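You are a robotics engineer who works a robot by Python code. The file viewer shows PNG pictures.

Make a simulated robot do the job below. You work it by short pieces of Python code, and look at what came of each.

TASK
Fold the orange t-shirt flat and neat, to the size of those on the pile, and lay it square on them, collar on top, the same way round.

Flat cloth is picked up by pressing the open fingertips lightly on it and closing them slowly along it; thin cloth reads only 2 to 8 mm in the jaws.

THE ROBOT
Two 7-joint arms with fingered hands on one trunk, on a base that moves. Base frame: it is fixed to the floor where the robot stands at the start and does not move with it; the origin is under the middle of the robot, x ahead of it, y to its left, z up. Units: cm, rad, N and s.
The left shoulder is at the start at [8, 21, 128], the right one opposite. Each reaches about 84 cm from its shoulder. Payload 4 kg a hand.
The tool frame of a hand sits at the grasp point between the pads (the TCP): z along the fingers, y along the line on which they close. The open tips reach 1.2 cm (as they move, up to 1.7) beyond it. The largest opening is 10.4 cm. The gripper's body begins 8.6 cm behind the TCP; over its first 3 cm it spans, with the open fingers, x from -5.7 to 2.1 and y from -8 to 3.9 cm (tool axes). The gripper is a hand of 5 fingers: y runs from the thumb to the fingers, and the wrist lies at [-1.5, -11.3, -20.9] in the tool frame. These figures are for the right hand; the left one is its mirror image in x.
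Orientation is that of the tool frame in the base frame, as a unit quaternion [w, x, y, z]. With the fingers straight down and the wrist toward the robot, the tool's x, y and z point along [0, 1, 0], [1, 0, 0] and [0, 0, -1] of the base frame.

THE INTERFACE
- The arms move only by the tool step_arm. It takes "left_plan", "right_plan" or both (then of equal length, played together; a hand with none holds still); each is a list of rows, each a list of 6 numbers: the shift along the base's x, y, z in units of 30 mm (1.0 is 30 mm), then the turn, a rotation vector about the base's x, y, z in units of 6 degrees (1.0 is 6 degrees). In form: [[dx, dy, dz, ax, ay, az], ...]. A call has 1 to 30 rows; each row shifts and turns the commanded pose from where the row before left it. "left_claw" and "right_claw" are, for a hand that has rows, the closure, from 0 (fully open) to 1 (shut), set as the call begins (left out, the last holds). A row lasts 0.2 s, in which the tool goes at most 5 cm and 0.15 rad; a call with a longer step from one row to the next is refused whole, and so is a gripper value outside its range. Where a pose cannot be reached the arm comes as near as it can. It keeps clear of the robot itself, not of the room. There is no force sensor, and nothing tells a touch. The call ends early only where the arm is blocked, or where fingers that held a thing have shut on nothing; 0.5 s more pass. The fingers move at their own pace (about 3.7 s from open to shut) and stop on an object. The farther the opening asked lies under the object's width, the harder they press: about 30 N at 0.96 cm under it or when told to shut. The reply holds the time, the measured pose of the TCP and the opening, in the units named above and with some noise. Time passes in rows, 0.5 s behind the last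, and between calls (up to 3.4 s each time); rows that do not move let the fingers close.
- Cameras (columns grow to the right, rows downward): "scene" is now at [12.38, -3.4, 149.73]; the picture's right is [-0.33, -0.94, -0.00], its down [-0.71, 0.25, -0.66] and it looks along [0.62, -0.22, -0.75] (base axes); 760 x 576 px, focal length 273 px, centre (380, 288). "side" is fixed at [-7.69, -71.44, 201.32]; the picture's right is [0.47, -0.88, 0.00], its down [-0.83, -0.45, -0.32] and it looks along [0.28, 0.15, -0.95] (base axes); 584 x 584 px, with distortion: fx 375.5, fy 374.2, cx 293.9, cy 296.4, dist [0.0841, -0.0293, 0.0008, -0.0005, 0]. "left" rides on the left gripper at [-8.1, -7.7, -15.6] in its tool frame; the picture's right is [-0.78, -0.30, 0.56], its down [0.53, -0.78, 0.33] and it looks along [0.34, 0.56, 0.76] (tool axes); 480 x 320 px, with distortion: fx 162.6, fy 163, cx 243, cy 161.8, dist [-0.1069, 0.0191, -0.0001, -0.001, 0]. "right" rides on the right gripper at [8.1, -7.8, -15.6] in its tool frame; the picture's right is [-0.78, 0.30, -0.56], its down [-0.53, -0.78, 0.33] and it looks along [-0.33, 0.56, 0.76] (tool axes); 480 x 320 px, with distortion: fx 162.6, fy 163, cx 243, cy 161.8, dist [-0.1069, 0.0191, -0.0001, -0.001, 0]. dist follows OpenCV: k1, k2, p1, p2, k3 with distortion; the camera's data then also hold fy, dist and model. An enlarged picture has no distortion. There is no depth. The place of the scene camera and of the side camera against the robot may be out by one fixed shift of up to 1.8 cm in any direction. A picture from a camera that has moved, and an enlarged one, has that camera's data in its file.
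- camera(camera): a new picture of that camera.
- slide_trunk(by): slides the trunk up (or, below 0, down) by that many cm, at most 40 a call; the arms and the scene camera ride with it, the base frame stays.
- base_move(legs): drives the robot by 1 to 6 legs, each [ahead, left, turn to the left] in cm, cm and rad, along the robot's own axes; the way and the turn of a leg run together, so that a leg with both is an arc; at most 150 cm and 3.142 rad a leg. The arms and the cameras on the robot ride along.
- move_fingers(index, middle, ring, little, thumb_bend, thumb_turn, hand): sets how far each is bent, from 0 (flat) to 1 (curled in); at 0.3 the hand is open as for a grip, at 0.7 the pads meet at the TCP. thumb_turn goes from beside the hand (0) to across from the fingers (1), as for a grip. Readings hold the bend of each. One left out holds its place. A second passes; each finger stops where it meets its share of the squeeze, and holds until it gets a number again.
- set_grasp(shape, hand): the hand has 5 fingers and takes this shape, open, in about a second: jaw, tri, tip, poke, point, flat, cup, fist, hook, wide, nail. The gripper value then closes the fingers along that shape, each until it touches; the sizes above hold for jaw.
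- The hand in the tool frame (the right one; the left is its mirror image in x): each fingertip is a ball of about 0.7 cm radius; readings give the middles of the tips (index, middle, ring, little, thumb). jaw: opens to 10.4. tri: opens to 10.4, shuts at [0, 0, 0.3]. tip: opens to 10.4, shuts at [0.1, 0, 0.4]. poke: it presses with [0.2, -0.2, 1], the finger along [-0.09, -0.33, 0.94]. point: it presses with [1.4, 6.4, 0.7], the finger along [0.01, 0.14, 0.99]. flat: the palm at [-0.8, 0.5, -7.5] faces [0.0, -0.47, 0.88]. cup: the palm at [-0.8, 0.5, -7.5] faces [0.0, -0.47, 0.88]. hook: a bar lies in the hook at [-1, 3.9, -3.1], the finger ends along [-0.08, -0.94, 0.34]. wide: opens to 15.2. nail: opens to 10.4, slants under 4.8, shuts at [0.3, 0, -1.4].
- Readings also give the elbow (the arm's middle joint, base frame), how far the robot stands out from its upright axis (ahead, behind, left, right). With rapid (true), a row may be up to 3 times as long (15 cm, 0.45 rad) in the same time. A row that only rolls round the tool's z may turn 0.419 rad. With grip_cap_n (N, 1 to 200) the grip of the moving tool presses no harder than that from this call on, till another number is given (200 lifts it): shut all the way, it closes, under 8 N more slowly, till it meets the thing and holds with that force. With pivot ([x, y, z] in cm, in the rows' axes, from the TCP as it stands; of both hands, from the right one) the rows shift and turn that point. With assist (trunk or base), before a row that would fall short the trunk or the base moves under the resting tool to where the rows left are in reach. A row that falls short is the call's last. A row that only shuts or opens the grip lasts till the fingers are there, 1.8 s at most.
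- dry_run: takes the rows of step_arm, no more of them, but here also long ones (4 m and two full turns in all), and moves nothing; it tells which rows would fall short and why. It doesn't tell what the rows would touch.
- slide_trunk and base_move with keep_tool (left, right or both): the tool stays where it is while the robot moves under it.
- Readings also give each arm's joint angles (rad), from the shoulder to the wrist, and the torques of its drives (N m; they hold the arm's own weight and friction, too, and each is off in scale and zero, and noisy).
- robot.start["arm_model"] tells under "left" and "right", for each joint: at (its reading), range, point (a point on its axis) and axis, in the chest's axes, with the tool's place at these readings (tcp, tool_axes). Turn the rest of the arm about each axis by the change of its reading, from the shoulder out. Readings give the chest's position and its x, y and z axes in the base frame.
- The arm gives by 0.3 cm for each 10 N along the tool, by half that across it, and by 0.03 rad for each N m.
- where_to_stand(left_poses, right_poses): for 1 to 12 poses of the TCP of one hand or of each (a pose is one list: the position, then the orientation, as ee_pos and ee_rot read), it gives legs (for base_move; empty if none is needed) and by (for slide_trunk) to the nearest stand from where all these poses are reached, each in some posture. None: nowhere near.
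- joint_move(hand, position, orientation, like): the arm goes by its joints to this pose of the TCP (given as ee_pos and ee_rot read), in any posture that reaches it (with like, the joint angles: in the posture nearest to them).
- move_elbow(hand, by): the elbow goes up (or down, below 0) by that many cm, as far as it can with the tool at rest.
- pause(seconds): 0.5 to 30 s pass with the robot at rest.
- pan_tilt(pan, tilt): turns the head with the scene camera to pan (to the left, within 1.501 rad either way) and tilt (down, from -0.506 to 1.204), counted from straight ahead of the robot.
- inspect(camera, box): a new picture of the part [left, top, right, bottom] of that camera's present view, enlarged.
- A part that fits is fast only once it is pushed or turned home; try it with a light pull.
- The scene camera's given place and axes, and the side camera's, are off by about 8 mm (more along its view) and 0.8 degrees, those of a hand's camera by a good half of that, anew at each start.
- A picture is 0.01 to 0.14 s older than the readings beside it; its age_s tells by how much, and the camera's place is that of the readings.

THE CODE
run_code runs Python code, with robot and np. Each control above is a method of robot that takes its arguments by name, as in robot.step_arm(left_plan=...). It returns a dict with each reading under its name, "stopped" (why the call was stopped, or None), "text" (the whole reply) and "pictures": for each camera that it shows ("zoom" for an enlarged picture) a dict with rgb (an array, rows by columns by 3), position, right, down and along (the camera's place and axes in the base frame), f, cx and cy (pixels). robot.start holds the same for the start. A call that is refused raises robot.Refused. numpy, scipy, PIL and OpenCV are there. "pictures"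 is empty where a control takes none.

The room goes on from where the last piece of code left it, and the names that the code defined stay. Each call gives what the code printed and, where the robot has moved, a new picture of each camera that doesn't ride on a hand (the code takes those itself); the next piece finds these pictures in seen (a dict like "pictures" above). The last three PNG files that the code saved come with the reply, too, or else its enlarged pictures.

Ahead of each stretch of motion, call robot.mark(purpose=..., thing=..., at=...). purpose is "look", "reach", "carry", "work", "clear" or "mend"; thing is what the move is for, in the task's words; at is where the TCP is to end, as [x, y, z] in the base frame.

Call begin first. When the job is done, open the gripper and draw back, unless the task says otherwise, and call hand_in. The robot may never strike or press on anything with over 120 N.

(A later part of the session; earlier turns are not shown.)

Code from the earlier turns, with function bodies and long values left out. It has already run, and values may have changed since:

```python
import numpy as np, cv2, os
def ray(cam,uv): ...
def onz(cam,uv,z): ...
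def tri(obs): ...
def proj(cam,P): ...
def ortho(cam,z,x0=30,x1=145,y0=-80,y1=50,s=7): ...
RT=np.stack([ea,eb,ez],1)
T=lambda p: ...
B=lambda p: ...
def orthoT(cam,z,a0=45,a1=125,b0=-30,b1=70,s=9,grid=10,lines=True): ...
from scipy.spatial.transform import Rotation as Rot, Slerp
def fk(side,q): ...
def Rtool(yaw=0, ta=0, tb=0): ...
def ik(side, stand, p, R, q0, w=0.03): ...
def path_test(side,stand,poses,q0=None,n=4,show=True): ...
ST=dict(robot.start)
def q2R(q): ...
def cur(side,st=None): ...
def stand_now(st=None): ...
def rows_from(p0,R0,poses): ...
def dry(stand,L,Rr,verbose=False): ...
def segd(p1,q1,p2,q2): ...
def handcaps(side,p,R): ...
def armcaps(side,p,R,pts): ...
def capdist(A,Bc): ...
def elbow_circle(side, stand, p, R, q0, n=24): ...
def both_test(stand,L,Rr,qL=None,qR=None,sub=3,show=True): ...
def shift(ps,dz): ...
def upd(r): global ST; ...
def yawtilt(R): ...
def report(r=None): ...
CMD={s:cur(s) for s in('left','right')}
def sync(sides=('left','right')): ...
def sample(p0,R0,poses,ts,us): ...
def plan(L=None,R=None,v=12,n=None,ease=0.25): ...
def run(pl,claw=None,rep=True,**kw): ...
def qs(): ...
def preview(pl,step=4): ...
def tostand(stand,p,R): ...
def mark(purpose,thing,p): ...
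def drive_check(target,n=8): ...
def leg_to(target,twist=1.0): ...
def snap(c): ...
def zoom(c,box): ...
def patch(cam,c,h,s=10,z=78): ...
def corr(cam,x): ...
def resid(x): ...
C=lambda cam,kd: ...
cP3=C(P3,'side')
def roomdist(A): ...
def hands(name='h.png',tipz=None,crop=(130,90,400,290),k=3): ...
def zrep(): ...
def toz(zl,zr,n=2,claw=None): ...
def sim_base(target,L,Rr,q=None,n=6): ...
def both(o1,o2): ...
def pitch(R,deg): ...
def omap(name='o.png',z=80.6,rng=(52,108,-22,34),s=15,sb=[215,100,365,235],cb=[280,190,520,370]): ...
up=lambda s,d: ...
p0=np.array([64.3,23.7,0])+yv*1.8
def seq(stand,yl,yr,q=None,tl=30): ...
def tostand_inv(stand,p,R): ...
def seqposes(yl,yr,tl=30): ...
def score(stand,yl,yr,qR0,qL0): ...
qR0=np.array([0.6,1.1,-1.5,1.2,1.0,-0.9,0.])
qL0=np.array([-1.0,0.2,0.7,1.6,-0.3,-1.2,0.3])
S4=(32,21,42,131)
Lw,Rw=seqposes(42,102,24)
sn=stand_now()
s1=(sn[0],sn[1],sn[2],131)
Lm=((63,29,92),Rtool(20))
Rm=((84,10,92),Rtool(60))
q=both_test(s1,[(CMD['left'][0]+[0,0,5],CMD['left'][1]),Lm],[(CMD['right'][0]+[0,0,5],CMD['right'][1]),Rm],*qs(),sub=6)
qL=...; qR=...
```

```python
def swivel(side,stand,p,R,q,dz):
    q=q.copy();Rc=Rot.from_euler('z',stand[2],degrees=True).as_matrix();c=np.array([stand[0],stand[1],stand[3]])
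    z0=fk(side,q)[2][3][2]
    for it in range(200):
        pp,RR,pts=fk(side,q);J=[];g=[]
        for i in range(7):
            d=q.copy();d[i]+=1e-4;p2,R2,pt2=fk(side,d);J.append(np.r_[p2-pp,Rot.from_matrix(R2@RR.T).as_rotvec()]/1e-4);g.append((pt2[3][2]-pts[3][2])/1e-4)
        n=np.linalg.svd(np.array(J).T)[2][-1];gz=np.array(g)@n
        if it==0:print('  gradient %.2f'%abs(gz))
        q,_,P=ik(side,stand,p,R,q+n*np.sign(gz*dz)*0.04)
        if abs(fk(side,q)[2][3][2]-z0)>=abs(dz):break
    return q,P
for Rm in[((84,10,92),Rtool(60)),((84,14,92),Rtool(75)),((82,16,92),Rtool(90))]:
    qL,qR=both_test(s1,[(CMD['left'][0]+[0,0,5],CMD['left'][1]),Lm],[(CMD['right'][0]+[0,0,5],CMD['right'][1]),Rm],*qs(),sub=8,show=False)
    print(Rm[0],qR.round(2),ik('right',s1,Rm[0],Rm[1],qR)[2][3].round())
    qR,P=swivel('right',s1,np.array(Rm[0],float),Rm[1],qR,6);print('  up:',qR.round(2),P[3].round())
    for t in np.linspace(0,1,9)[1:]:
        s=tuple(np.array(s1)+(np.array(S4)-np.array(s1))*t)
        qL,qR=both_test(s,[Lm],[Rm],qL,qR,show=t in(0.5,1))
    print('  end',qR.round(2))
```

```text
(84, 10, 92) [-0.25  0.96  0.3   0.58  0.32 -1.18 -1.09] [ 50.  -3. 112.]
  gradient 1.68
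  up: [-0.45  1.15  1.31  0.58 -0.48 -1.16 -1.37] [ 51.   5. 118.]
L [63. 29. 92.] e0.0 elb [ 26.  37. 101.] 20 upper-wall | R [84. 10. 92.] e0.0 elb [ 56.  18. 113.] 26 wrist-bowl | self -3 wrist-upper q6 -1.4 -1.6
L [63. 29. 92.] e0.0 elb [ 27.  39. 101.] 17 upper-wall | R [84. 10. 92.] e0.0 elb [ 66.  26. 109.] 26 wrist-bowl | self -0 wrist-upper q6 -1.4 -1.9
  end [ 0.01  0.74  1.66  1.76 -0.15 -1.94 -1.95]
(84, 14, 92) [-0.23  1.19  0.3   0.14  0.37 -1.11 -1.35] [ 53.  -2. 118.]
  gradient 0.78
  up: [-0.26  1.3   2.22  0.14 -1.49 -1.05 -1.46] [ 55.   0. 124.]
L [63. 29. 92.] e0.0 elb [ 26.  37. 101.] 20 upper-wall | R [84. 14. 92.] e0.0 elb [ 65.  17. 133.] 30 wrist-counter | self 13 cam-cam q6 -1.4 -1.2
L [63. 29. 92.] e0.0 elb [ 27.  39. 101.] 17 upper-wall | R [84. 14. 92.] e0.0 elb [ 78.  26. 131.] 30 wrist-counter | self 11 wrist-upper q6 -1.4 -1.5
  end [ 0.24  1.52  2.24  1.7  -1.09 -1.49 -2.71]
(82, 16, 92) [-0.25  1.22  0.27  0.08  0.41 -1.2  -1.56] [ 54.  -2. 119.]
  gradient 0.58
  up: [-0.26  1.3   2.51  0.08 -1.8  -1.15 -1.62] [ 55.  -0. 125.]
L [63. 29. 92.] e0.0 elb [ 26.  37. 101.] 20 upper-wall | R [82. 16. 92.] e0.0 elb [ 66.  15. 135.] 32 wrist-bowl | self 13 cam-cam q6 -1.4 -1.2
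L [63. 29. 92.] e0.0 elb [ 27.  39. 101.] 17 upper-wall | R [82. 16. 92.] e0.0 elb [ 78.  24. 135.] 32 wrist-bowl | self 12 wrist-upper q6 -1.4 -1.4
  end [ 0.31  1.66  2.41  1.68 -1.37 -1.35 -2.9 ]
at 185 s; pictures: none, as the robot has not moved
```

```python
Rm=((83,10,92),Rtool(60));Lm=((63,29,92),Rtool(20))
qg,e,P=ik('right',s1,np.array(Rm[0],float),Rm[1],np.array([0.1,1.2,-1.3,0.6,1.6,-0.9,-0.8]));print(qg.round(2),e.round(2),P[3].round())
q0=qs()[1];Rc=Rot.from_euler('z',s1[2],degrees=True).as_matrix();c=np.array([s1[0],s1[1],s1[3]])
for t in np.linspace(0,1,6):
    p,R,pts=fk('right',q0+(qg-q0)*t);p=Rc@p+c;R=Rc@R;pts=pts@Rc.T+c
    print(p.round(1),yawtilt(R),pts[3].round(),'%.0f %s-%s'%roomdist(armcaps('right',p,R,pts)))
qL=both_test(s1,[(CMD['left'][0]+[0,0,5],CMD['left'][1]),Lm],[Rm,Rm],qs()[0],qg,sub=6)[0];qR=qg
for t in np.linspace(0,1,9)[1:]:
    s=tuple(np.array(s1)+(np.array(S4)-np.array(s1))*t)
    qL,qR=both_test(s,[Lm],[Rm],qL,qR,show=t in(.25,0.5,.75,1))
print(qR.round(2))
Lw,Rw=seqposes(42,102,24)
both_test(S4,[Lm]+Lw,[Rm]+Rw,qL,qR);
```

```text
[ 0.18  1.14 -1.33  0.67  1.56 -0.85 -0.77] 0.0 [ 53. -16. 118.]
[80.2 -3.6 92.6] (np.float64(14.2), np.float64(0.0)) [ 41.  -4. 105.] 17 fing-counter
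[83.2  7.6 97.2] (np.float64(32.4), np.float64(8.4)) [ 44.  -6. 107.] 19 upper-can
[82.9 15.2 99.2] (np.float64(47.4), np.float64(11.4)) [ 47.  -8. 109.] 16 upper-can
[81.8 18.2 98.2] (np.float64(57.6), np.float64(10.1)) [ 50. -10. 111.] 14 upper-can
[81.5 16.5 95.3] (np.float64(61.8), np.float64(5.8)) [ 52. -13. 115.] 12 upper-can
[83. 10. 92.] (np.float64(60.0), np.float64(0.0)) [ 53. -16. 118.] 11 upper-can
L [74. 25. 92.] e0.0 elb [ 34.  25. 103.] 26 upper-wall | R [83. 10. 92.] e0.0 elb [ 53. -16. 118.] 11 upper-can | self 5 cam-cam q6 -1.2 -0.9
L [63. 29. 92.] e0.0 elb [ 25.  33. 101.] 25 upper-wall | R [83. 10. 92.] e0.0 elb [ 53. -16. 118.] 11 upper-can | self 12 cam-cam q6 -1.4 -0.9
L [63. 29. 92.] e0.0 elb [ 26.  35. 101.] 22 upper-wall | R [83. 10. 92.] e0.0 elb [ 55. -20. 116.] 7 upper-can | self 12 cam-cam q6 -1.4 -0.9
L [63. 29. 92.] e0.0 elb [ 26.  37. 101.] 20 upper-wall | R [83. 10. 92.] e0.0 elb [ 56. -20. 115.] 6 upper-can | self 12 cam-cam q6 -1.4 -0.9
L [63. 29. 92.] e0.0 elb [ 27.  38. 101.] 18 upper-wall | R [83. 10. 92.] e0.0 elb [ 55. -19. 115.] 7 upper-can | self 12 cam-cam q6 -1.4 -0.9
L [63. 29. 92.] e0.0 elb [ 27.  39. 101.] 17 upper-wall | R [83. 10. 92.] e0.0 elb [ 64. -16. 134.] 26 upper-can | self 12 cam-cam q6 -1.4 -0.2
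[ 1.82  1.63 -2.38  1.79  2.32 -0.23 -1.12]
L [63. 29. 92.] e0.0 elb [ 27.  39. 101.] 17 upper-wall | R [83. 10. 92.] e0.0 elb [ 64. -16. 134.] 26 upper-can | self 12 cam-cam q6 -1.4 -0.2
L [62. 30. 92.] e0.0 elb [ 26.  39. 101.] 17 upper-wall | R [84. 50. 84.] e0.0 elb [ 81.  17. 125.] 7 fing-wall | self 9 fing-cam q6 -1.5 -0.3
L [65. 26. 81.] e0.0 elb [ 30.  35. 102.] 17 upper-wall | R [78. 26. 81.] e0.0 elb [ 76.  -5. 124.] 30 upper-bowl | self 2 cam-cam q6 -1.3 -0.4
L [65. 38. 92.] e0.0 elb [ 28.  38. 102.] 17 upper-wall | R [78. 38. 92.] e0.0 elb [ 81.   6. 134.] 19 fing-wall | self 2 cam-cam q6 -1.5 -0.3
L [65. 50. 86.] e0.0 elb [ 26.  40. 101.] 7 fing-wall | R [78. 50. 86.] e0.0 elb [ 81.  17. 127.] 7 fing-wall | self 2 cam-cam q6 -1.2 -0.3
L [65. 30. 92.] e0.0 elb [ 30.  36. 102.] 17 upper-wall | R [79. 30. 92.] e0.0 elb [ 79.  -2. 134.] 27 fing-wall | self 3 cam-cam q6 -1.6 -0.4
L [65. 12. 81.] e0.0 elb [ 35.  27. 108.] 17 upper-wall | R [79. 13. 81.] e0.0 elb [ 69. -13. 124.] 23 fore-bowl | self 3 cam-cam q6 -1.4 -0.7
L [65. 18. 94.] e0.0 elb [ 33.  31. 105.] 17 upper-wall | R [79. 18. 94.] e0.0 elb [ 74.  -8. 138.] 36 upper-can | self 3 cam-cam q6 -1.6 -0.5
L [ 65.  32. 100.] e0.0 elb [ 32.  35. 103.] 17 upper-wall | R [ 79.  32. 100.] e0.0 elb [ 78.   7. 145.] 24 fing-wall | self 3 cam-cam q6 -1.7 -0.5
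L [65. 45. 95.] e0.0 elb [ 31.  38. 102.] 9 wrist-wall | R [79. 45. 95.] e0.0 elb [ 78.  22. 139.] 10 fing-wall | self 3 cam-cam q6 -1.6 -0.7
L [65. 51. 87.] e0.0 elb [ 30.  39. 102.] 3 wrist-wall | R [79. 50. 87.] e0.0 elb [ 77.  27. 131.] 5 fing-wall | self 3 cam-cam q6 -1.3 -0.7
at 185 s; pictures: none, as the robot has not moved
```

```python
for q3 in(-0.5,-0.75,-1.0):
    Rm=((83,12,92),Rtool(55))
    qg,e,P=ik('right',s1,np.array(Rm[0],float),Rm[1],np.array([0.0,1.1,q3,0.6,0.35-q3,-1.0,-0.8]));print('== q3',qg.round(2),e.round(2),P[3].round())
    qL=both_test(s1,[(CMD['left'][0]+[0,0,5],CMD['left'][1]),Lm],[Rm,Rm],qs()[0],qg,sub=6,show=False)[0];qR=qg
    for t in np.linspace(0,1,9)[1:]:
        s=tuple(np.array(s1)+(np.array(S4)-np.array(s1))*t)
        qL,qR=both_test(s,[Lm],[Rm],qL,qR,show=t in(0.5,1))
    print(qR.round(2))
    both_test(S4,[Lm,Lw[0],Lw[1],Lw[3],Lw[5],Lw[7],Lw[9]],[Rm,Rw[0],Rw[1],Rw[3],Rw[5],Rw[7],Rw[9]],qL,qR,sub=5);
```

```text
== q3 [-0.02  0.92 -0.54  0.7   0.83 -1.03 -0.71] 0.0 [ 50. -10. 112.]
L [63. 29. 92.] e0.0 elb [ 26.  37. 101.] 20 upper-wall | R [83. 12. 92.] e0.0 elb [ 50.  -4. 103.] 19 upper-counter | self 10 cam-cam q6 -1.4 -1.4
L [63. 29. 92.] e0.0 elb [ 27.  39. 101.] 17 upper-wall | R [83. 12. 92.] e0.0 elb [ 52.  11. 101.] 28 wrist-bowl | self 2 cam-upper q6 -1.4 -1.7
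[ 1.14  0.06 -0.08  1.85  0.62 -1.68 -1.14]
L [63. 29. 92.] e0.0 elb [ 27.  39. 101.] 17 upper-wall | R [83. 12. 92.] e0.0 elb [ 52.  11. 101.] 28 wrist-bowl | self 2 cam-upper q6 -1.4 -1.7
L [62. 30. 92.] e0.0 elb [ 26.  39. 101.] 17 upper-wall | R [84. 50. 84.] e0.0 elb [ 66.  16. 105.] 7 fing-wall | self -1 cam-upper q6 -1.5 -1.1
L [65. 26. 81.] e0.0 elb [ 30.  35. 102.] 17 upper-wall | R [78. 26. 81.] e0.0 elb [ 53.  10. 101.] 31 fing-wall | self -3 cam-fore q6 -1.3 -1.6
L [65. 50. 86.] e0.0 elb [ 26.  40. 101.] 7 fing-wall | R [78. 50. 86.] e0.0 elb [ 64.  16. 104.] 7 fing-wall | self 2 cam-cam q6 -1.2 -1.2
L [65. 12. 81.] e0.0 elb [ 35.  27. 108.] 17 upper-wall | R [79. 13. 81.] e0.0 elb [ 54.  10. 101.] 24 wrist-counter | self -8 fore-upper q6 -1.4 -1.8
L [ 65.  32. 100.] e0.0 elb [ 32.  35. 103.] 17 upper-wall | R [ 79.  32. 100.] e0.0 elb [ 66.  10. 105.] 24 fing-wall | self 3 cam-cam q6 -1.7 -2.0
L [65. 51. 87.] e0.0 elb [ 30.  39. 102.] 3 wrist-wall | R [79. 50. 87.] e0.0 elb [ 70.  22. 110.] 5 fing-wall | self 3 cam-cam q6 -1.3 -1.4
== q3 [ 0.05  0.97 -0.79  0.7   1.01 -0.97 -0.66] 0.0 [ 51. -12. 113.]
L [63. 29. 92.] e0.0 elb [ 26.  37. 101.] 20 upper-wall | R [83. 12. 92.] e0.0 elb [ 51.  -8. 104.] 16 upper-can | self 10 cam-cam q6 -1.4 -1.3
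L [63. 29. 92.] e0.0 elb [ 27.  39. 101.] 17 upper-wall | R [83. 12. 92.] e0.0 elb [ 51.  10. 101.] 28 wrist-bowl | self 2 cam-upper q6 -1.4 -1.7
[ 1.49  0.07 -0.45  1.85  0.64 -1.67 -1.12]
L [63. 29. 92.] e0.0 elb [ 27.  39. 101.] 17 upper-wall | R [83. 12. 92.] e0.0 elb [ 51.  10. 101.] 28 wrist-bowl | self 2 cam-upper q6 -1.4 -1.7
L [62. 30. 92.] e0.0 elb [ 26.  39. 101.] 17 upper-wall | R [84. 50. 84.] e0.0 elb [ 68.  14. 106.] 7 fing-wall | self 2 cam-upper q6 -1.5 -1.0
L [65. 26. 81.] e0.0 elb [ 30.  35. 102.] 17 upper-wall | R [78. 26. 81.] e0.0 elb [ 53.   9. 101.] 30 upper-counter | self -3 cam-fore q6 -1.3 -1.5
L [65. 50. 86.] e0.0 elb [ 26.  40. 101.] 7 fing-wall | R [78. 50. 86.] e0.0 elb [ 66.  14. 105.] 7 fing-wall | self 2 cam-cam q6 -1.2 -1.1
L [65. 12. 81.] e0.0 elb [ 35.  27. 108.] 17 upper-wall | R [79. 13. 81.] e0.0 elb [ 54.   8. 101.] 24 wrist-counter | self -9 fore-upper q6 -1.4 -1.8
L [ 65.  32. 100.] e0.0 elb [ 32.  35. 103.] 17 upper-wall | R [ 79.  32. 100.] e0.0 elb [ 66.  10. 105.] 24 fing-wall | self 3 cam-cam q6 -1.7 -2.0
L [65. 51. 87.] e0.0 elb [ 30.  39. 102.] 3 wrist-wall | R [79. 50. 87.] e0.0 elb [ 70.  22. 110.] 5 fing-wall | self 3 cam-cam q6 -1.3 -1.4
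== q3 [ 0.11  1.04 -1.05  0.7   1.21 -0.9  -0.61] 0.0 [ 52. -14. 115.]
L [63. 29. 92.] e0.0 elb [ 26.  37. 101.] 20 upper-wall | R [83. 12. 92.] e0.0 elb [ 52. -12. 106.] 12 upper-can | self 10 cam-cam q6 -1.4 -1.2
L [63. 29. 92.] e0.0 elb [ 27.  39. 101.] 17 upper-wall | R [83. 12. 92.] e0.0 elb [ 51.   9. 101.] 28 wrist-bowl | self 3 cam-upper q6 -1.4 -1.6
[ 1.82  0.08 -0.8   1.85  0.67 -1.65 -1.1 ]
L [63. 29. 92.] e0.0 elb [ 27.  39. 101.] 17 upper-wall | R [83. 12. 92.] e0.0 elb [ 51.   9. 101.] 28 wrist-bowl | self 3 cam-upper q6 -1.4 -1.6
L [62. 30. 92.] e0.0 elb [ 26.  39. 101.] 17 upper-wall | R [84. 50. 84.] e0.0 elb [ 70.  13. 107.] 7 fing-wall | self 3 cam-upper q6 -1.5 -0.9
L [65. 26. 81.] e0.0 elb [ 30.  35. 102.] 17 upper-wall | R [78. 26. 81.] e0.0 elb [ 53.   7. 101.] 29 upper-counter | self -2 cam-fore q6 -1.3 -1.5
L [65. 50. 86.] e0.0 elb [ 26.  40. 101.] 7 fing-wall | R [78. 50. 86.] e0.0 elb [ 68.  13. 106.] 7 fing-wall | self 2 cam-cam q6 -1.2 -1.1
L [65. 12. 81.] e0.0 elb [ 35.  27. 108.] 17 upper-wall | R [79. 13. 81.] e0.0 elb [ 53.   7. 101.] 24 wrist-counter | self -9 wrist-upper q6 -1.4 -1.8
L [ 65.  32. 100.] e0.0 elb [ 32.  35. 103.] 17 upper-wall | R [ 79.  32. 100.] e0.0 elb [ 68.   8. 106.] 24 fing-wall | self 3 cam-cam q6 -1.7 -1.9
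L [65. 51. 87.] e0.0 elb [ 30.  39. 102.] 3 wrist-wall | R [79. 50. 87.] e0.0 elb [ 71.  21. 111.] 5 fing-wall | self 3 cam-cam q6 -1.3 -1.4
at 185 s; pictures: none, as the robot has not moved
```

```python
import inspect as _i
print(stand_now(), qs())
s=snap('scene'); sd=snap('side')
from PIL import Image
Image.fromarray(s['rgb']).save('scene_now.png'); Image.fromarray(sd['rgb']).save('side_now.png')
```

```text
(np.float64(19.102842835436956), np.float64(11.730575246107707), np.float64(0.24005443087172876), 126.08) (array([-0.71 ,  0.41 ,  0.709,  1.546, -0.248, -1.21 , -0.038]), array([-0.281,  0.572,  0.403,  1.267,  0.009, -1.189, -0.375]))
at 185 s; pictures: scene_now.png, side_now.png
```

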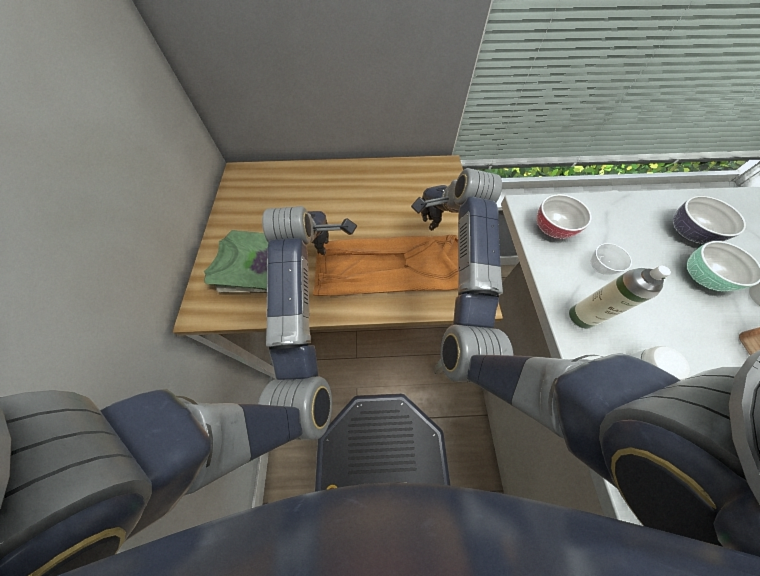

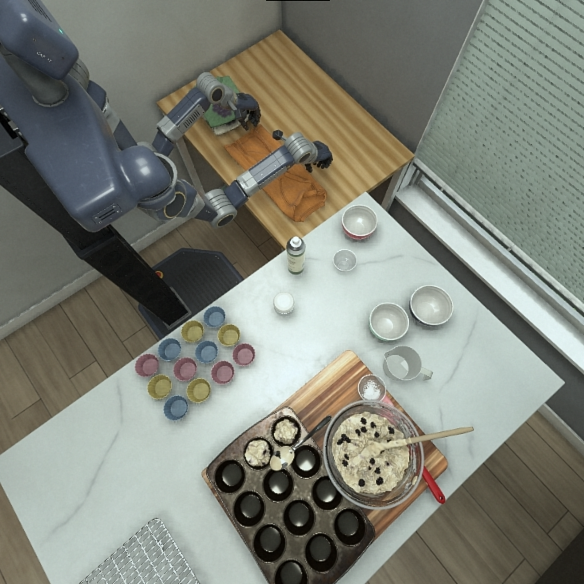

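```python
S4=(32,21,42,131)
print([l for l in robot.start['text'].split('\n') if 'trunk' in l.lower()][:5] if 'text' in robot.start else robot.start.keys())
print({k:v for k,v in ST.items() if 'trunk' in k})
def world(side,stand,q):
    Rc=Rot.from_euler('z',stand[2],degrees=True).as_matrix();c=np.array([stand[0],stand[1],stand[3]])
    p,R,pts=fk(side,q);return Rc@p+c,Rc@R,pts@Rc.T+c
sn=np.array(stand_now());qL,qR=qs()
for q0 in ([0.6,1.1,-1.5,1.2,1.0,-0.9,0],[0.3,0.9,-1.0,1.0,0.9,-0.9,-0.3],[0.9,1.4,-1.7,1.1,1.3,-0.7,0]):
  for tgt,yw in (((85,49,92),85),((85,49,89),85)):
    q,e,pts=ik('right',S4,tgt,Rtool(yw),np.array(q0))
    print('q',q.round(2),'e%.1f'%e,'elbow',pts[3].round())
    for zc in (131,137,141):
        ds=[]
        for t in np.linspace(0,1,9):
            s=sn+(np.array(S4)-sn)*t;s[3]=zc
            p,R,pts=world('right',s,q);ds.append(roomdist(armcaps('right',p,R,pts))[0])
            if t==0:p0,e0=p,pts[3]
        # joint path
        dj=[]
        for t in np.linspace(0,1,9):
            s=sn.copy();s[3]=zc;p,R,pts=world('right',s,qR+(q-qR)*t);dj.append((roomdist(armcaps('right',p,R,pts))[0],p[2]))
        print('  zc',zc,'start',p0.round(),'elb',e0.round(),'ride',np.round(ds),'joint',np.round(np.min(dj,0)))
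```

```text
['trunk travel left (down, up): [-65.5, 18.5]']
{'trunk travel left (down, up)': [-63.5, 20.5]}
q [ 0.73  1.01 -1.47  1.23  1.21 -0.85 -0.34] e0.0 elbow [ 77.   9. 115.]
  zc 131 start [77. -3. 92.] elb [ 45. -27. 115.] ride [ 2.  2.  6. 11. 17. 23. 21. 15.  8.] joint [ 2. 92.]
  zc 137 start [77. -3. 98.] elb [ 45. -27. 121.] ride [ 7.  7. 10. 14. 19. 25. 21. 15.  8.] joint [ 6. 98.]
  zc 141 start [ 77.  -3. 102.] elb [ 45. -27. 125.] ride [10. 11. 13. 17. 22. 27. 21. 15.  8.] joint [  9. 102.]
q [ 0.71  0.96 -1.48  1.16  1.21 -0.79 -0.4 ] e0.0 elbow [ 76.   9. 114.]
  zc 131 start [77. -3. 89.] elb [ 44. -27. 114.] ride [ 2.  2.  6. 11. 17. 23. 21. 15.  8.] joint [ 2. 89.]
  zc 137 start [77. -3. 95.] elb [ 44. -27. 120.] ride [ 6.  7. 10. 14. 19. 25. 21. 15.  8.] joint [ 6. 95.]
  zc 141 start [77. -3. 99.] elb [ 44. -27. 124.] ride [ 9. 10. 12. 16. 21. 26. 21. 15.  8.] joint [ 9. 99.]
q [ 0.63  0.77 -1.05  1.23  0.94 -1.07 -0.49] e0.0 elbow [ 72.  11. 109.]
  zc 131 start [77. -3. 92.] elb [ 42. -22. 109.] ride [ 4.  5.  8. 13. 18. 23. 21. 15.  8.] joint [ 4. 92.]
  zc 137 start [77. -3. 98.] elb [ 42. -22. 115.] ride [ 6.  7. 10. 14. 19. 24. 21. 15.  8.] joint [ 6. 98.]
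  zc 141 start [ 77.  -3. 102.] elb [ 42. -22. 119.] ride [ 8.  9. 12. 15. 20. 25. 21. 15.  8.] joint [  8. 102.]
q [ 0.61  0.73 -1.04  1.16  0.93 -1.01 -0.54] e0.0 elbow [ 71.  11. 108.]
  zc 131 start [77. -3. 89.] elb [ 42. -22. 108.] ride [ 5.  6.  9. 13. 18. 23. 21. 15.  8.] joint [ 5. 89.]
  zc 137 start [77. -3. 95.] elb [ 42. -22. 114.] ride [ 6.  7. 10. 14. 19. 24. 21. 15.  8.] joint [ 6. 95.]
  zc 141 start [77. -3. 99.] elb [ 42. -22. 118.] ride [ 8.  9. 12. 16. 20. 25. 21. 15.  8.] joint [ 8. 99.]
q [ 0.72  1.19 -1.73  1.23  1.43 -0.67 -0.27] e0.0 elbow [ 80.   9. 120.]
  zc 131 start [77. -3. 92.] elb [ 47. -29. 120.] ride [ 5.  6.  9. 14. 20. 25. 21. 15.  8.] joint [ 3. 92.]
  zc 137 start [77. -3. 98.] elb [ 47. -29. 126.] ride [10. 11. 14. 18. 23. 28. 21. 15.  8.] joint [ 8. 98.]
  zc 141 start [ 77.  -3. 102.] elb [ 47. -29. 130.] ride [14. 15. 18. 21. 26. 28. 21. 15.  8.] joint [ 12. 102.]
q [ 0.7   1.13 -1.74  1.16  1.43 -0.63 -0.33] e0.0 elbow [ 79.  10. 119.]
  zc 131 start [77. -3. 89.] elb [ 47. -28. 119.] ride [ 3.  5.  9. 14. 20. 25. 21. 15.  8.] joint [ 3. 89.]
  zc 137 start [77. -3. 95.] elb [ 47. -28. 125.] ride [ 9. 10. 13. 17. 22. 28. 21. 15.  8.] joint [ 8. 95.]
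  zc 141 start [77. -3. 99.] elb [ 47. -28. 129.] ride [13. 14. 16. 20. 25. 28. 21. 15.  8.] joint [11. 99.]
at 185 s; pictures: none, as the robot has not moved
```

```python
zc=139.1
qRt,e,pts=ik('right',S4,(85,49,92),Rtool(85),np.array([0.75,1.25,-1.6,1.15,1.2,-0.8,0]));print(qRt.round(2),pts[3].round())
s0=sn.copy();s0[3]=zc
pR0,RR0,_=world('right',s0,qRt);print(pR0,yawtilt(RR0))
for Lm in (((63,29,100),Rtool(20)),((64,27,100),Rtool(25)),((65,26,100),Rtool(30))):
    print(Lm[0])
    q=qL.copy();pl0,Rl0,_=world('left',s0,q)
    for t in np.linspace(0,1,5):
        q,e,ptl=ik('left',s0,pl0+(np.array(Lm[0])-pl0)*t,Rot.from_rotvec(Rot.from_matrix(Lm[1]@Rl0.T).as_rotvec()*t).as_matrix()@Rl0,q)
    A=armcaps('left',Lm[0],Lm[1],ptl)
    print(' joint',[ '%.0f/%.0f'%(roomdist(armcaps('right',*world('right',s0,qR+(qRt-qR)*t)))[0],capdist(A,armcaps('right',*world('right',s0,qR+(qRt-qR)*t)))[0]) for t in np.linspace(0,1,7)])
    for t in np.linspace(0,1,7):
        s=sn+(np.array(S4)-sn)*t;s[3]=zc
        q,e,ptl=ik('left',s,Lm[0],Lm[1],q);A=armcaps('left',Lm[0],Lm[1],ptl);p,R,pts=world('right',s,qRt);Cc=armcaps('right',p,R,pts)
        print('  e%.1f'%e,'Lelb',ptl[3].round(),'R',p.round(),'room %.0f %.0f'%(roomdist(A)[0],roomdist(Cc)[0]),'self %.0f %s %s'%capdist(A,Cc))
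    if Lm[0][0]==64: qLk=q.copy()
Lw,Rw=seqposes(42,102,24)
Lw[0]=((64,27,92),Rtool(25))
both_test(S4,Lw,Rw,qLk,qRt)
```

```text
[ 0.73  1.11 -1.62  1.23  1.33 -0.75 -0.3 ] [ 79.   9. 118.]
[ 77.28606128  -2.68163526 100.100006  ] (np.float64(43.2), np.float64(0.0))
(63, 29, 100)
 joint ['20/14', '18/14', '15/14', '12/13', '9/13', '9/13', '11/16']
  e0.0 Lelb [ 25.  33. 109.] R [ 77.  -3. 100.] room 25 11 self 16 cam cam
  e0.0 Lelb [ 25.  35. 109.] R [ 81.   6. 100.] room 23 12 self 11 cam cam
  e0.0 Lelb [ 26.  36. 109.] R [ 83.  15. 100.] room 21 16 self 9 cam cam
  e0.0 Lelb [ 26.  37. 109.] R [ 85.  24. 100.] room 20 22 self 10 cam cam
  e0.0 Lelb [ 26.  38. 109.] R [ 86.  32. 100.] room 18 26 self 9 palm cam
  e0.0 Lelb [ 27.  38. 109.] R [ 86.  41. 100.] room 17 17 self 10 palm cam
  e0.0 Lelb [ 27.  39. 109.] R [ 85.  49. 100.] room 17 8 self 11 wrist upper
(64, 27, 100)
 joint ['20/11', '18/11', '15/11', '12/11', '9/10', '9/10', '11/13']
  e0.0 Lelb [ 27.  31. 109.] R [ 77.  -3. 100.] room 26 11 self 13 cam cam
  e0.0 Lelb [ 27.  33. 109.] R [ 81.   6. 100.] room 23 12 self 8 cam cam
  e0.0 Lelb [ 27.  34. 109.] R [ 83.  15. 100.] room 21 16 self 6 cam cam
  e0.0 Lelb [ 28.  35. 109.] R [ 85.  24. 100.] room 20 22 self 9 cam cam
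  e0.0 Lelb [ 28.  36. 110.] R [ 86.  32. 100.] room 18 26 self 8 palm cam
  e0.0 Lelb [ 28.  36. 110.] R [ 86.  41. 100.] room 17 17 self 9 palm cam
  e0.0 Lelb [ 28.  37. 110.] R [ 85.  49. 100.] room 17 8 self 9 wrist upper
(65, 26, 100)
 joint ['20/8', '18/9', '15/9', '12/9', '9/8', '9/8', '11/11']
  e0.0 Lelb [ 28.  29. 109.] R [ 77.  -3. 100.] room 26 11 self 11 cam cam
  e0.0 Lelb [ 28.  31. 109.] R [ 81.   6. 100.] room 23 12 self 6 cam cam
  e0.0 Lelb [ 28.  32. 110.] R [ 83.  15. 100.] room 21 16 self 4 cam cam
  e0.0 Lelb [ 29.  33. 110.] R [ 85.  24. 100.] room 20 22 self 7 cam cam
  e0.0 Lelb [ 29.  34. 110.] R [ 86.  32. 100.] room 18 26 self 7 palm cam
  e0.0 Lelb [ 29.  34. 110.] R [ 86.  41. 100.] room 17 17 self 9 palm cam
  e0.0 Lelb [ 30.  35. 110.] R [ 85.  49. 100.] room 17 8 self 8 wrist upper
L [64. 27. 92.] e0.0 elb [ 28.  37. 102.] 17 upper-wall | R [84. 50. 84.] e0.0 elb [ 76.  12. 114.] 7 fing-wall | self 7 cam-upper q6 -1.5 -0.7
L [65. 26. 81.] e0.0 elb [ 30.  35. 102.] 17 upper-wall | R [78. 26. 81.] e0.0 elb [ 67.  -8. 113.] 21 upper-can | self 2 cam-cam q6 -1.3 -0.8
L [65. 38. 92.] e0.0 elb [ 28.  38. 102.] 17 upper-wall | R [78. 38. 92.] e0.0 elb [ 75.  -2. 117.] 19 fing-wall | self 2 cam-cam q6 -1.5 -0.9
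L [65. 50. 86.] e0.0 elb [ 26.  40. 101.] 7 fing-wall | R [78. 50. 86.] e0.0 elb [ 77.  11. 114.] 7 fing-wall | self 2 cam-cam q6 -1.2 -0.7
L [65. 30. 92.] e0.0 elb [ 30.  35. 102.] 17 upper-wall | R [79. 30. 92.] e0.0 elb [ 71.  -8. 118.] 24 upper-bowl | self 3 cam-cam q6 -1.6 -0.9
L [65. 12. 81.] e0.0 elb [ 35.  27. 108.] 17 upper-wall | R [79. 13. 81.] e0.0 elb [ 63. -14. 117.] 16 upper-can | self 3 cam-cam q6 -1.4 -0.9
L [65. 18. 94.] e0.0 elb [ 33.  30. 105.] 17 upper-wall | R [79. 18. 94.] e0.0 elb [ 69. -14. 127.] 24 upper-can | self 3 cam-cam q6 -1.6 -0.9
L [ 65.  32. 100.] e0.0 elb [ 32.  34. 103.] 17 upper-wall | R [ 79.  32. 100.] e0.0 elb [ 79.  -2. 131.] 24 fing-wall | self 3 cam-cam q6 -1.7 -1.0
L [65. 45. 95.] e0.0 elb [ 31.  38. 102.] 9 wrist-wall | R [79. 45. 95.] e0.0 elb [ 81.  15. 128.] 10 fing-wall | self 3 cam-cam q6 -1.6 -1.1
L [65. 51. 87.] e0.0 elb [ 30.  39. 102.] 3 wrist-wall | R [79. 50. 87.] e0.0 elb [ 79.  22. 123.] 5 fing-wall | self 3 cam-cam q6 -1.3 -1.0
at 185 s; pictures: none, as the robot has not moved
```

```python
mark('reach','hem of the orange t-shirt',(63,29,100))
r=upd(robot.slide_trunk(by=13));sync();report(r)
run(plan(L=[((63,29,100),Rtool(20))],v=14))
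def quat(R):
    x,y,z,w=Rot.from_matrix(RT@R).as_quat();return [float(w),float(x),float(y),float(z)]
print(quat(cur('right')[1]),ST['right_ee_rot'])
print(qs())
```

```text
left [ 74.04  24.88 100.05] yaw/tilt -0.1 0.1 gap 2.05 elbow [ 34.  25. 111.] q [-0.73  0.42  0.74  1.55 -0.25 -1.21 -0.05] room 26 upper-wall
right [ 80.53  -3.98 100.34] yaw/tilt 13.9 0.0 gap 1.85 elbow [ 41.  -4. 113.] q [-0.29  0.58  0.42  1.26  0.   -1.19 -0.38] room 19 fing-counter
stand [ 19.1  11.7   0.2 139. ] self 9 cam-cam t 187.4
left [ 62.97  29.06 100.11] yaw/tilt 19.9 0.3 gap 2.05 elbow [ 25.  34. 109.] q [-0.97 -0.02  0.71  1.93 -0.35 -1.37  0.58] room 25 upper-wall
right [ 80.51  -3.93 100.45] yaw/tilt 13.8 0.2 gap 1.85 elbow [ 41.  -4. 113.] q [-0.29  0.58  0.42  1.26  0.   -1.19 -0.38] room 19 fing-counter
stand [ 19.1  11.7   0.2 139. ] self 14 cam-cam t 189.2
[0.0009999490039011682, 0.759961242964888, 0.6499668525357595, 0.0009999490039011684] [0.001, 0.76, 0.65, 0.001]
(array([-0.967, -0.016,  0.71 ,  1.929, -0.349, -1.37 ,  0.583]), array([-0.291,  0.578,  0.422,  1.265,  0.002, -1.189, -0.382]))
at 189 s; pictures: scene, side
```

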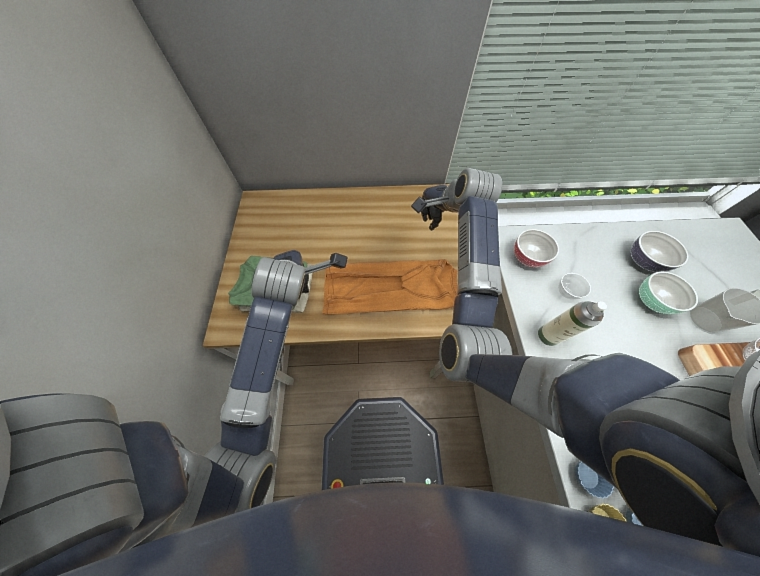

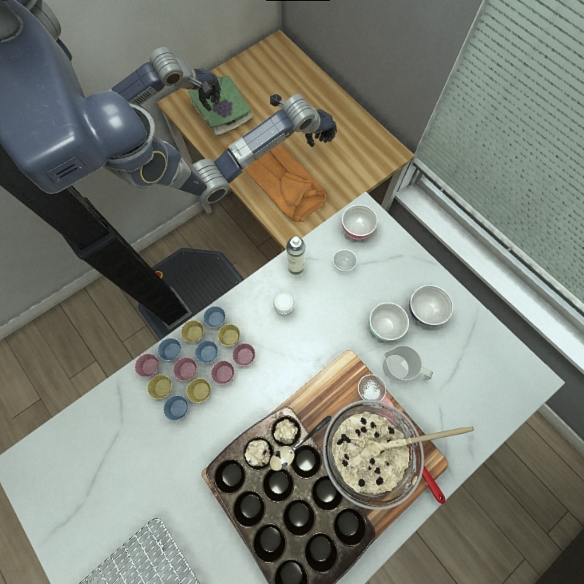

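```python
mark('reach','hem of the orange t-shirt',pR0)
r=upd(robot.joint_move(hand='right',position=[float(x) for x in B(pR0)],orientation=quat(RR0),like=[float(x) for x in qRt]));sync();report(r)
qL,qR=qs();sn=np.array(stand_now())
print([round(roomdist(armcaps('right',*world('right',np.r_[(sn+(np.array(S4)-sn)*t)[:3],sn[3]],qR)))[0]) for t in np.linspace(0,1,9)],leg_to(S4[:3]))
```

```text
left [ 62.97  29.05 100.08] yaw/tilt 19.9 0.2 gap 2.05 elbow [ 25.  34. 109.] q [-0.96 -0.02  0.71  1.93 -0.35 -1.37  0.58] room 25 upper-wall
right [ 77.22  -2.69 100.11] yaw/tilt 43.3 0.1 gap 1.85 elbow [ 45. -28. 125.] q [ 0.74  1.07 -1.57  1.25  1.27 -0.8  -0.3 ] room 10 fore-can
stand [ 19.1  11.7   0.2 139. ] self 16 cam-cam t 193.0
[10, 10, 13, 17, 21, 27, 21, 15, 8] [15.716377059218788, 4.089554437770132, 0.7288485456349056]
at 193 s; pictures: scene, side
```

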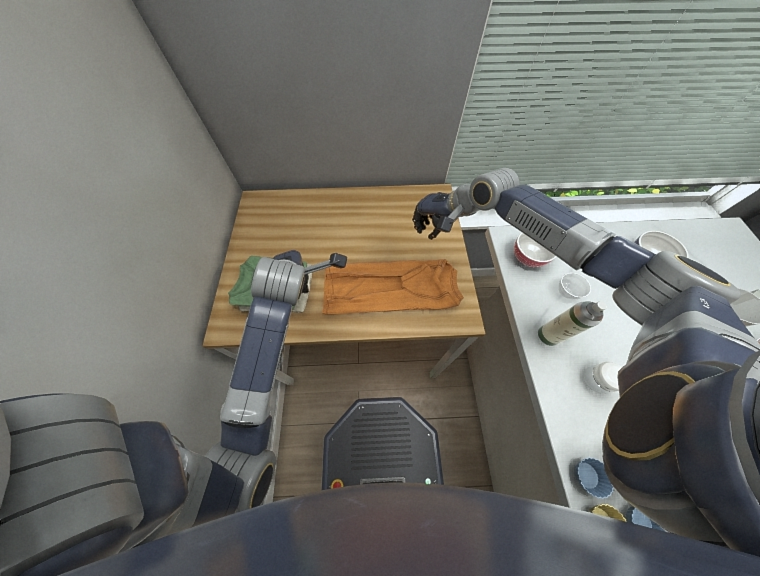

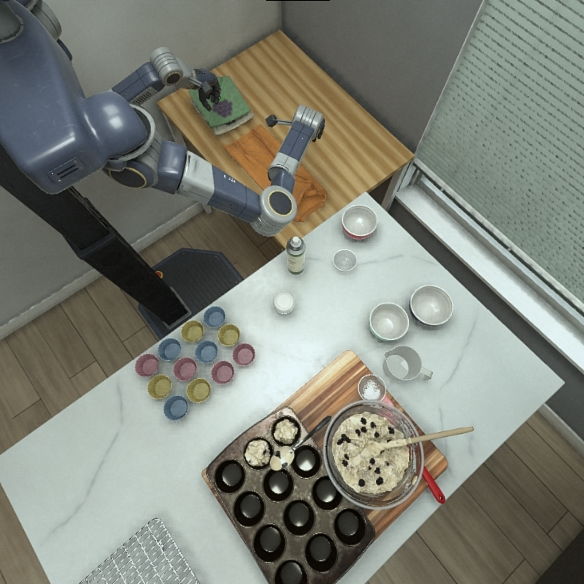

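```python
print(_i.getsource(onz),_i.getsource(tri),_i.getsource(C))
cs=C(snap('scene'),'scene')
for z in (0,10,20,30):
    print(z,[onz(cs,u,z).round() for u in [(357,398),(403,398),(323,437),(440,435),(323,485),(440,485)]])
print('legs',[onz(cs,u,0).round() for u in [(290,383),(434,374)]])
z=zoom('scene',[180,300,500,500]);Image.fromarray(z['rgb']).save('z.png')
```

```text
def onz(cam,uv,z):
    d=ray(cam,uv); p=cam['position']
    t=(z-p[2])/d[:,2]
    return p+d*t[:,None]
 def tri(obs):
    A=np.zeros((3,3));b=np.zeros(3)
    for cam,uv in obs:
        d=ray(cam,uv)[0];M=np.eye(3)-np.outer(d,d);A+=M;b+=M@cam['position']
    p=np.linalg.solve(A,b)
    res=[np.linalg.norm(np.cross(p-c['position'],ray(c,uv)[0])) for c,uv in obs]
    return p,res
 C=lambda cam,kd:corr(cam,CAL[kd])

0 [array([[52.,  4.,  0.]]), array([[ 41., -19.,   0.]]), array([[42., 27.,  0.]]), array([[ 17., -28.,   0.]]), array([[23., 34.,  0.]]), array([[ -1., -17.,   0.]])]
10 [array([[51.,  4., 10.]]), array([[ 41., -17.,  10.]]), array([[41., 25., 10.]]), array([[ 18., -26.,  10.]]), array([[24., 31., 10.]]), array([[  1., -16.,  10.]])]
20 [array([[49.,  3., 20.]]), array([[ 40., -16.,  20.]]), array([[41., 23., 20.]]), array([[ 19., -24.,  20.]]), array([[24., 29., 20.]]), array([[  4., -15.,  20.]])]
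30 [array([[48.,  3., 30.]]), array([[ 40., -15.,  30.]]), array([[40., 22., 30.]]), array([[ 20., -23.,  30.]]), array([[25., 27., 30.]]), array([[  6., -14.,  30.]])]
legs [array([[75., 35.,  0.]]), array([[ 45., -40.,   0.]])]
at 193 s; pictures: z.png
```

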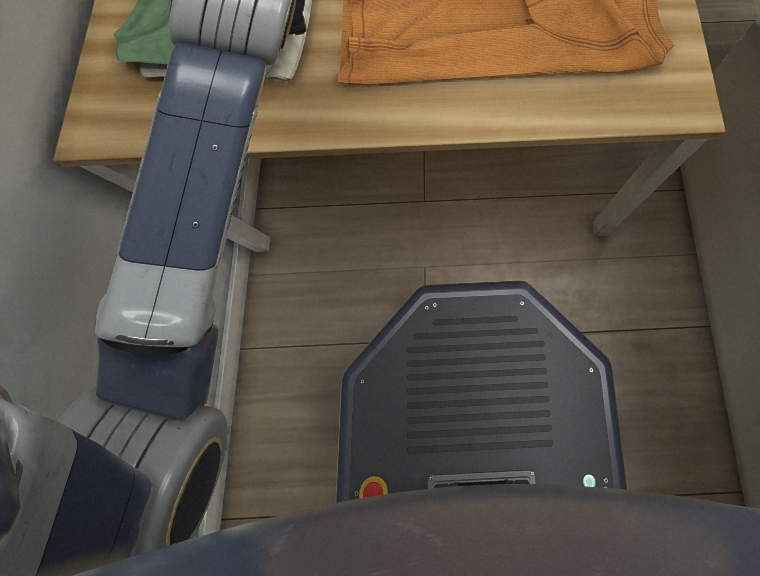

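```python
mark('reach','green shirt on the pile',(85,49,92))
r=upd(robot.base_move(legs=[leg_to(S4[:3])],keep_tool='left'));sync();report(r)
if not r['stopped']:
    r=upd(robot.slide_trunk(by=float(131-stand_now()[3])));sync();report(r)
```

```text
left [ 63.15  28.78 100.06] yaw/tilt 19.7 0.5 gap 2.05 elbow [ 27.  39. 109.] q [-1.47  0.21  0.26  1.7  -0.52 -1.44  0.77] room 16 upper-wall
right [ 85.36  48.44 100.1 ] yaw/tilt 84.6 0.0 gap 1.85 elbow [ 78.   8. 125.] q [ 0.74  1.07 -1.56  1.25  1.27 -0.8  -0.3 ] room 9 fing-wall
stand [ 31.9  21.   41.5 139. ] self 11 cam-upper t 199.2
left [63.14 28.8  92.11] yaw/tilt 19.8 0.4 gap 2.05 elbow [ 27.  39. 101.] q [-1.46  0.21  0.25  1.71 -0.52 -1.44  0.77] room 16 upper-wall
right [85.31 48.42 92.12] yaw/tilt 84.6 0.1 gap 1.85 elbow [ 78.   8. 117.] q [ 0.74  1.07 -1.57  1.25  1.27 -0.8  -0.3 ] room 9 fing-wall
stand [ 31.9  20.9  41.5 131. ] self 11 cam-upper t 200.8
at 201 s; pictures: scene, side
```

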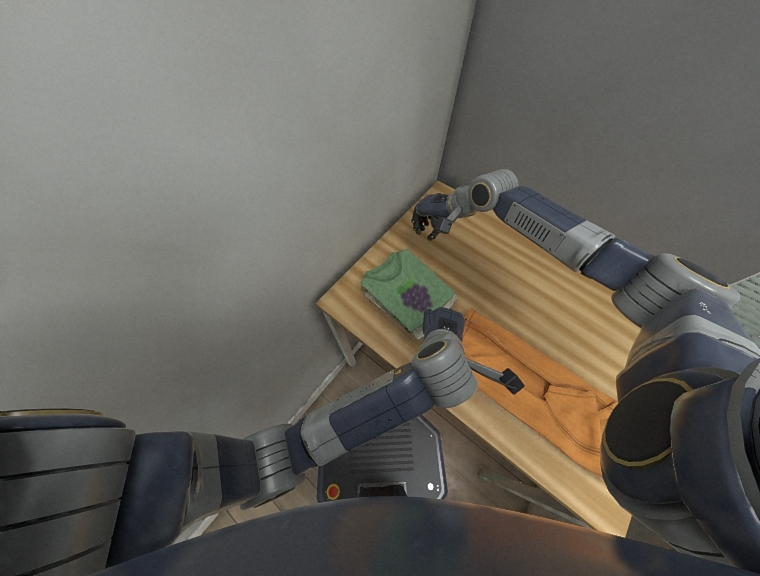

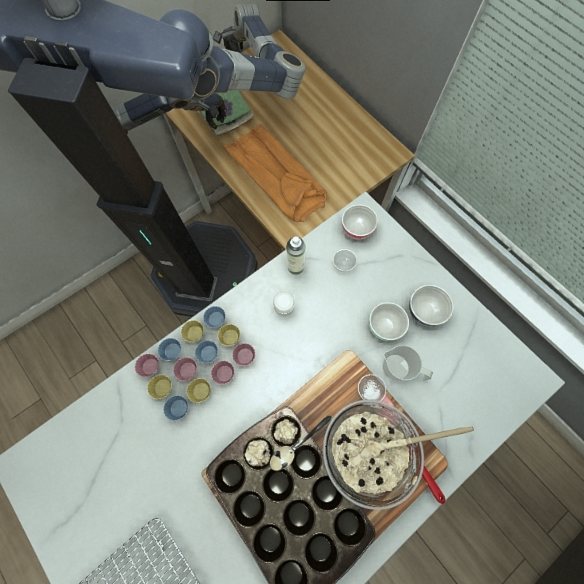

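```python
Zp=C(zoom('scene',[345,235,485,345]),'scene')
Image.fromarray(Zp['rgb']).save('z.png')
hs={s:C(snap(s),s) for s in('left','right')}
Image.fromarray(np.hstack([cv2.resize(hs[s]['rgb'],None,fx=2,fy=2,interpolation=cv2.INTER_CUBIC) for s in hs])).save('h.png')
rng=(56,90,24,62)
Image.fromarray(np.hstack([orthoT(c,83.6,*rng,17,5) for c in (cP3,Zp,hs['right'])])).save('o.png')
```

```text
at 201 s; pictures: z.png, h.png, o.png
```

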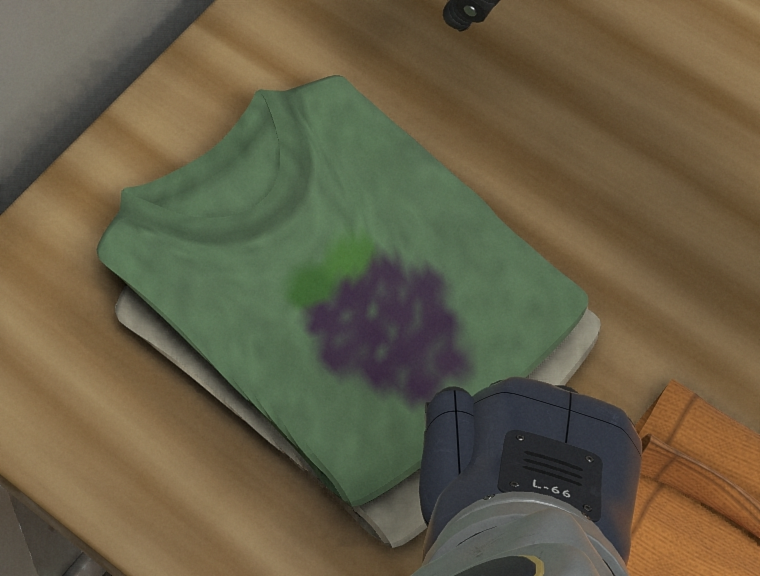

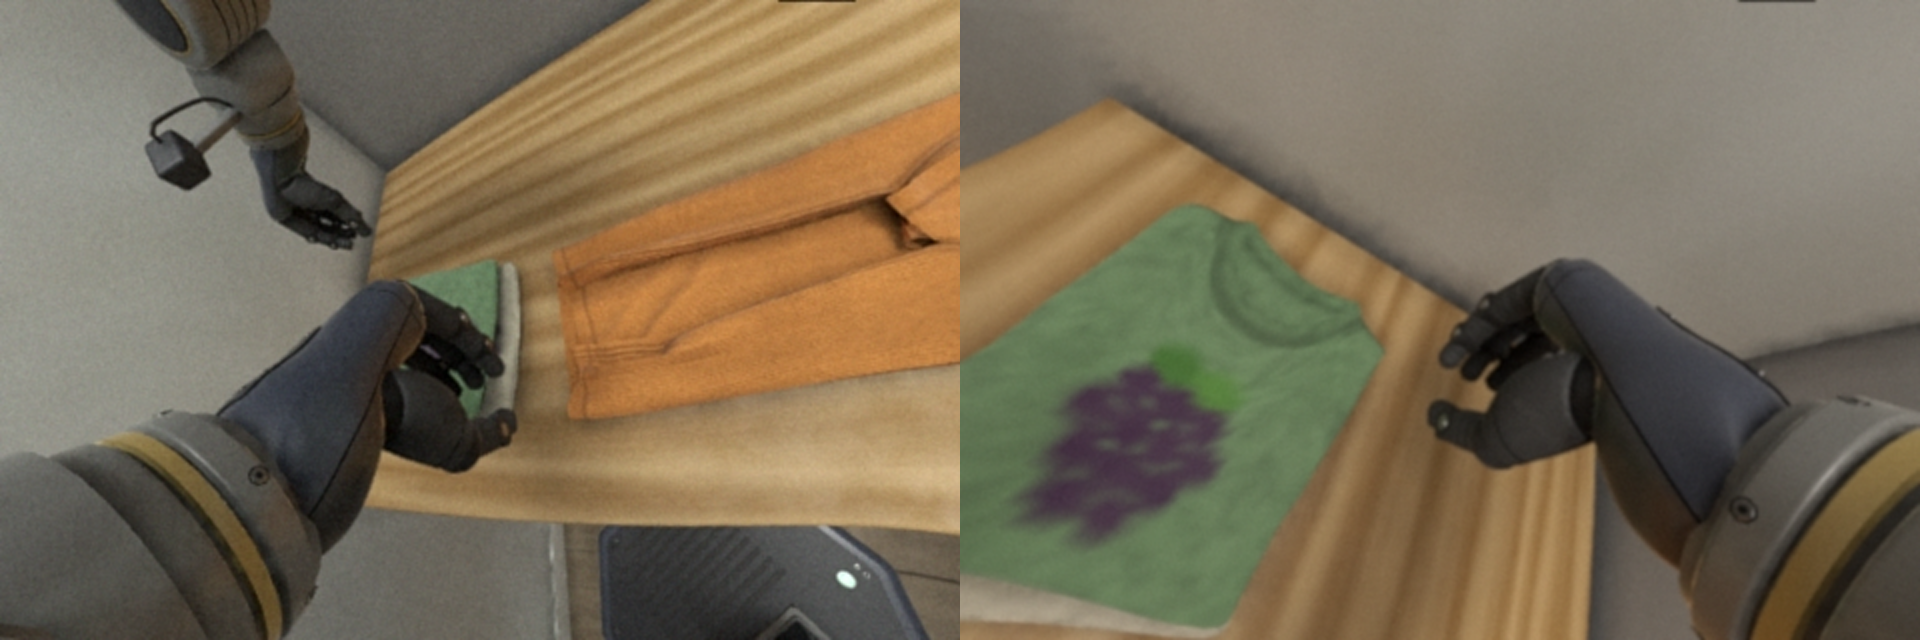

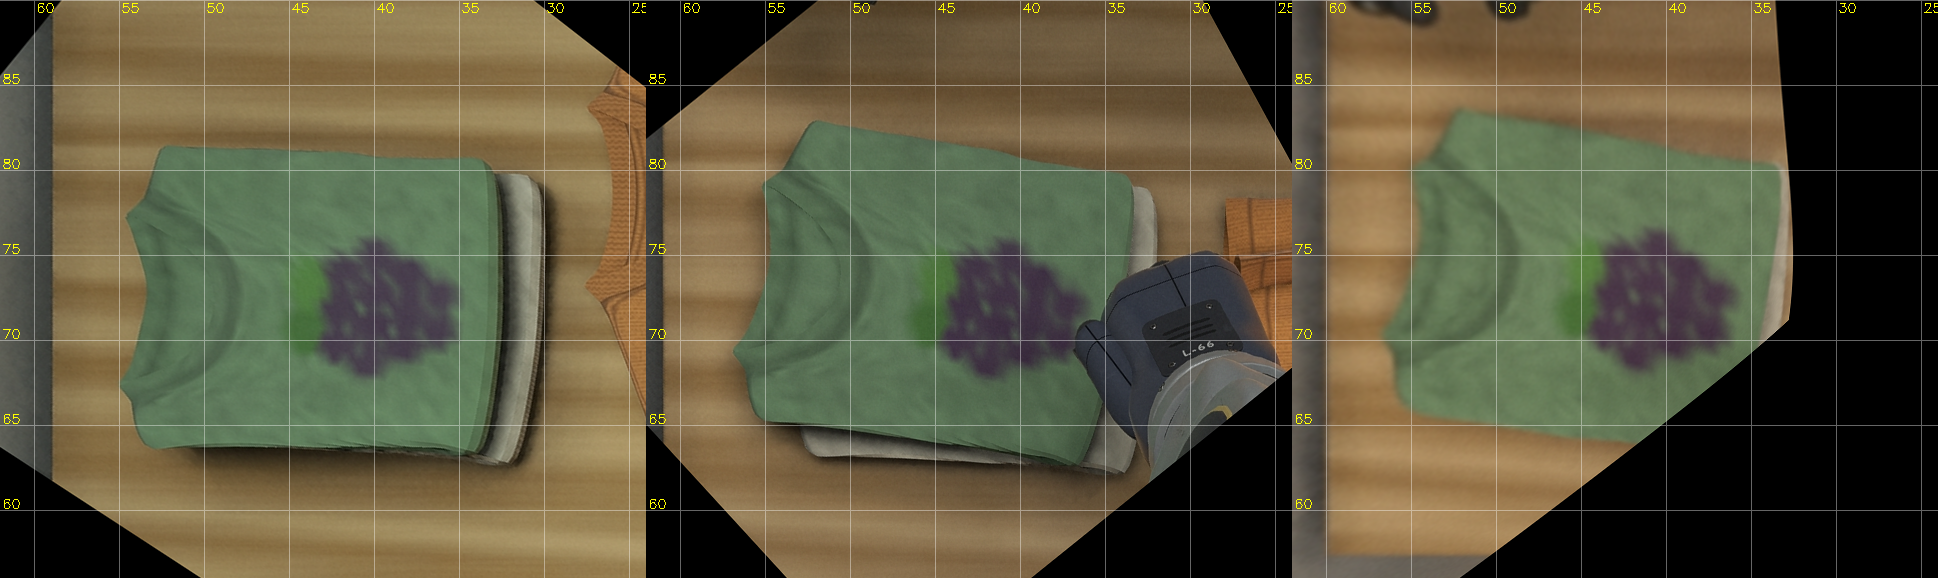

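```python
for n,u,v in (('far shoulder',(340,76),(211.5,176)),('far tip',(262,90),(196,150)),('near tip',(123,189),(145,111.5)),('near shoulder',(98,253),(116,102.5)),('far fold',(586,300),(135,312))):
    p,res=tri([(Zp,u),(hs['right'],v)]);print(n,T(p).round(2),np.round(res,2))
p,R=cur('right');print(np.array(ST['right_fingertips'])@R.T+p if np.abs(ST['right_fingertips']).max()<20 else T(np.array(ST['right_fingertips'])))
# white shirt's near edge (z about 81.5), green's near edge
print([T(onz(Zp,u,81.6)[0]).round(1) for u in [(116,315),(250,420),(392,547),(599,325)]])
print([T(onz(Zp,u,83.3)[0]).round(1) for u in [(98,255),(250,398),(357,506),(586,305)]])
```

```text
far shoulder [83.89 52.76 81.98] [0.07 0.07]
far tip [79.49 55.14 83.27] [0.02 0.02]
near tip [69.8  57.28 82.54] [0.06 0.06]
near shoulder [65.91 55.88 82.65] [0.12 0.12]
far fold [80.37 33.5  82.55] [0.41 0.41]
[[84.93804161 50.08620961 91.69975995]
 [86.47162282 50.05098986 91.6827818 ]
 [88.24604149 49.81183507 92.15621961]
 [89.769637   49.9075639  93.33926344]
 [85.18644019 46.67736284 91.82922764]]
[array([64. , 53. , 81.6]), array([63.7, 43.7, 81.6]), array([62.8, 34.1, 81.6]), array([79.7, 32.5, 81.6])]
[array([65.5, 55.4, 83.3]), array([64.1, 44. , 83.3]), array([62.9, 36.5, 83.3]), array([79.3, 33.5, 83.3])]
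at 201 s; pictures: none, as the robot has not moved
```

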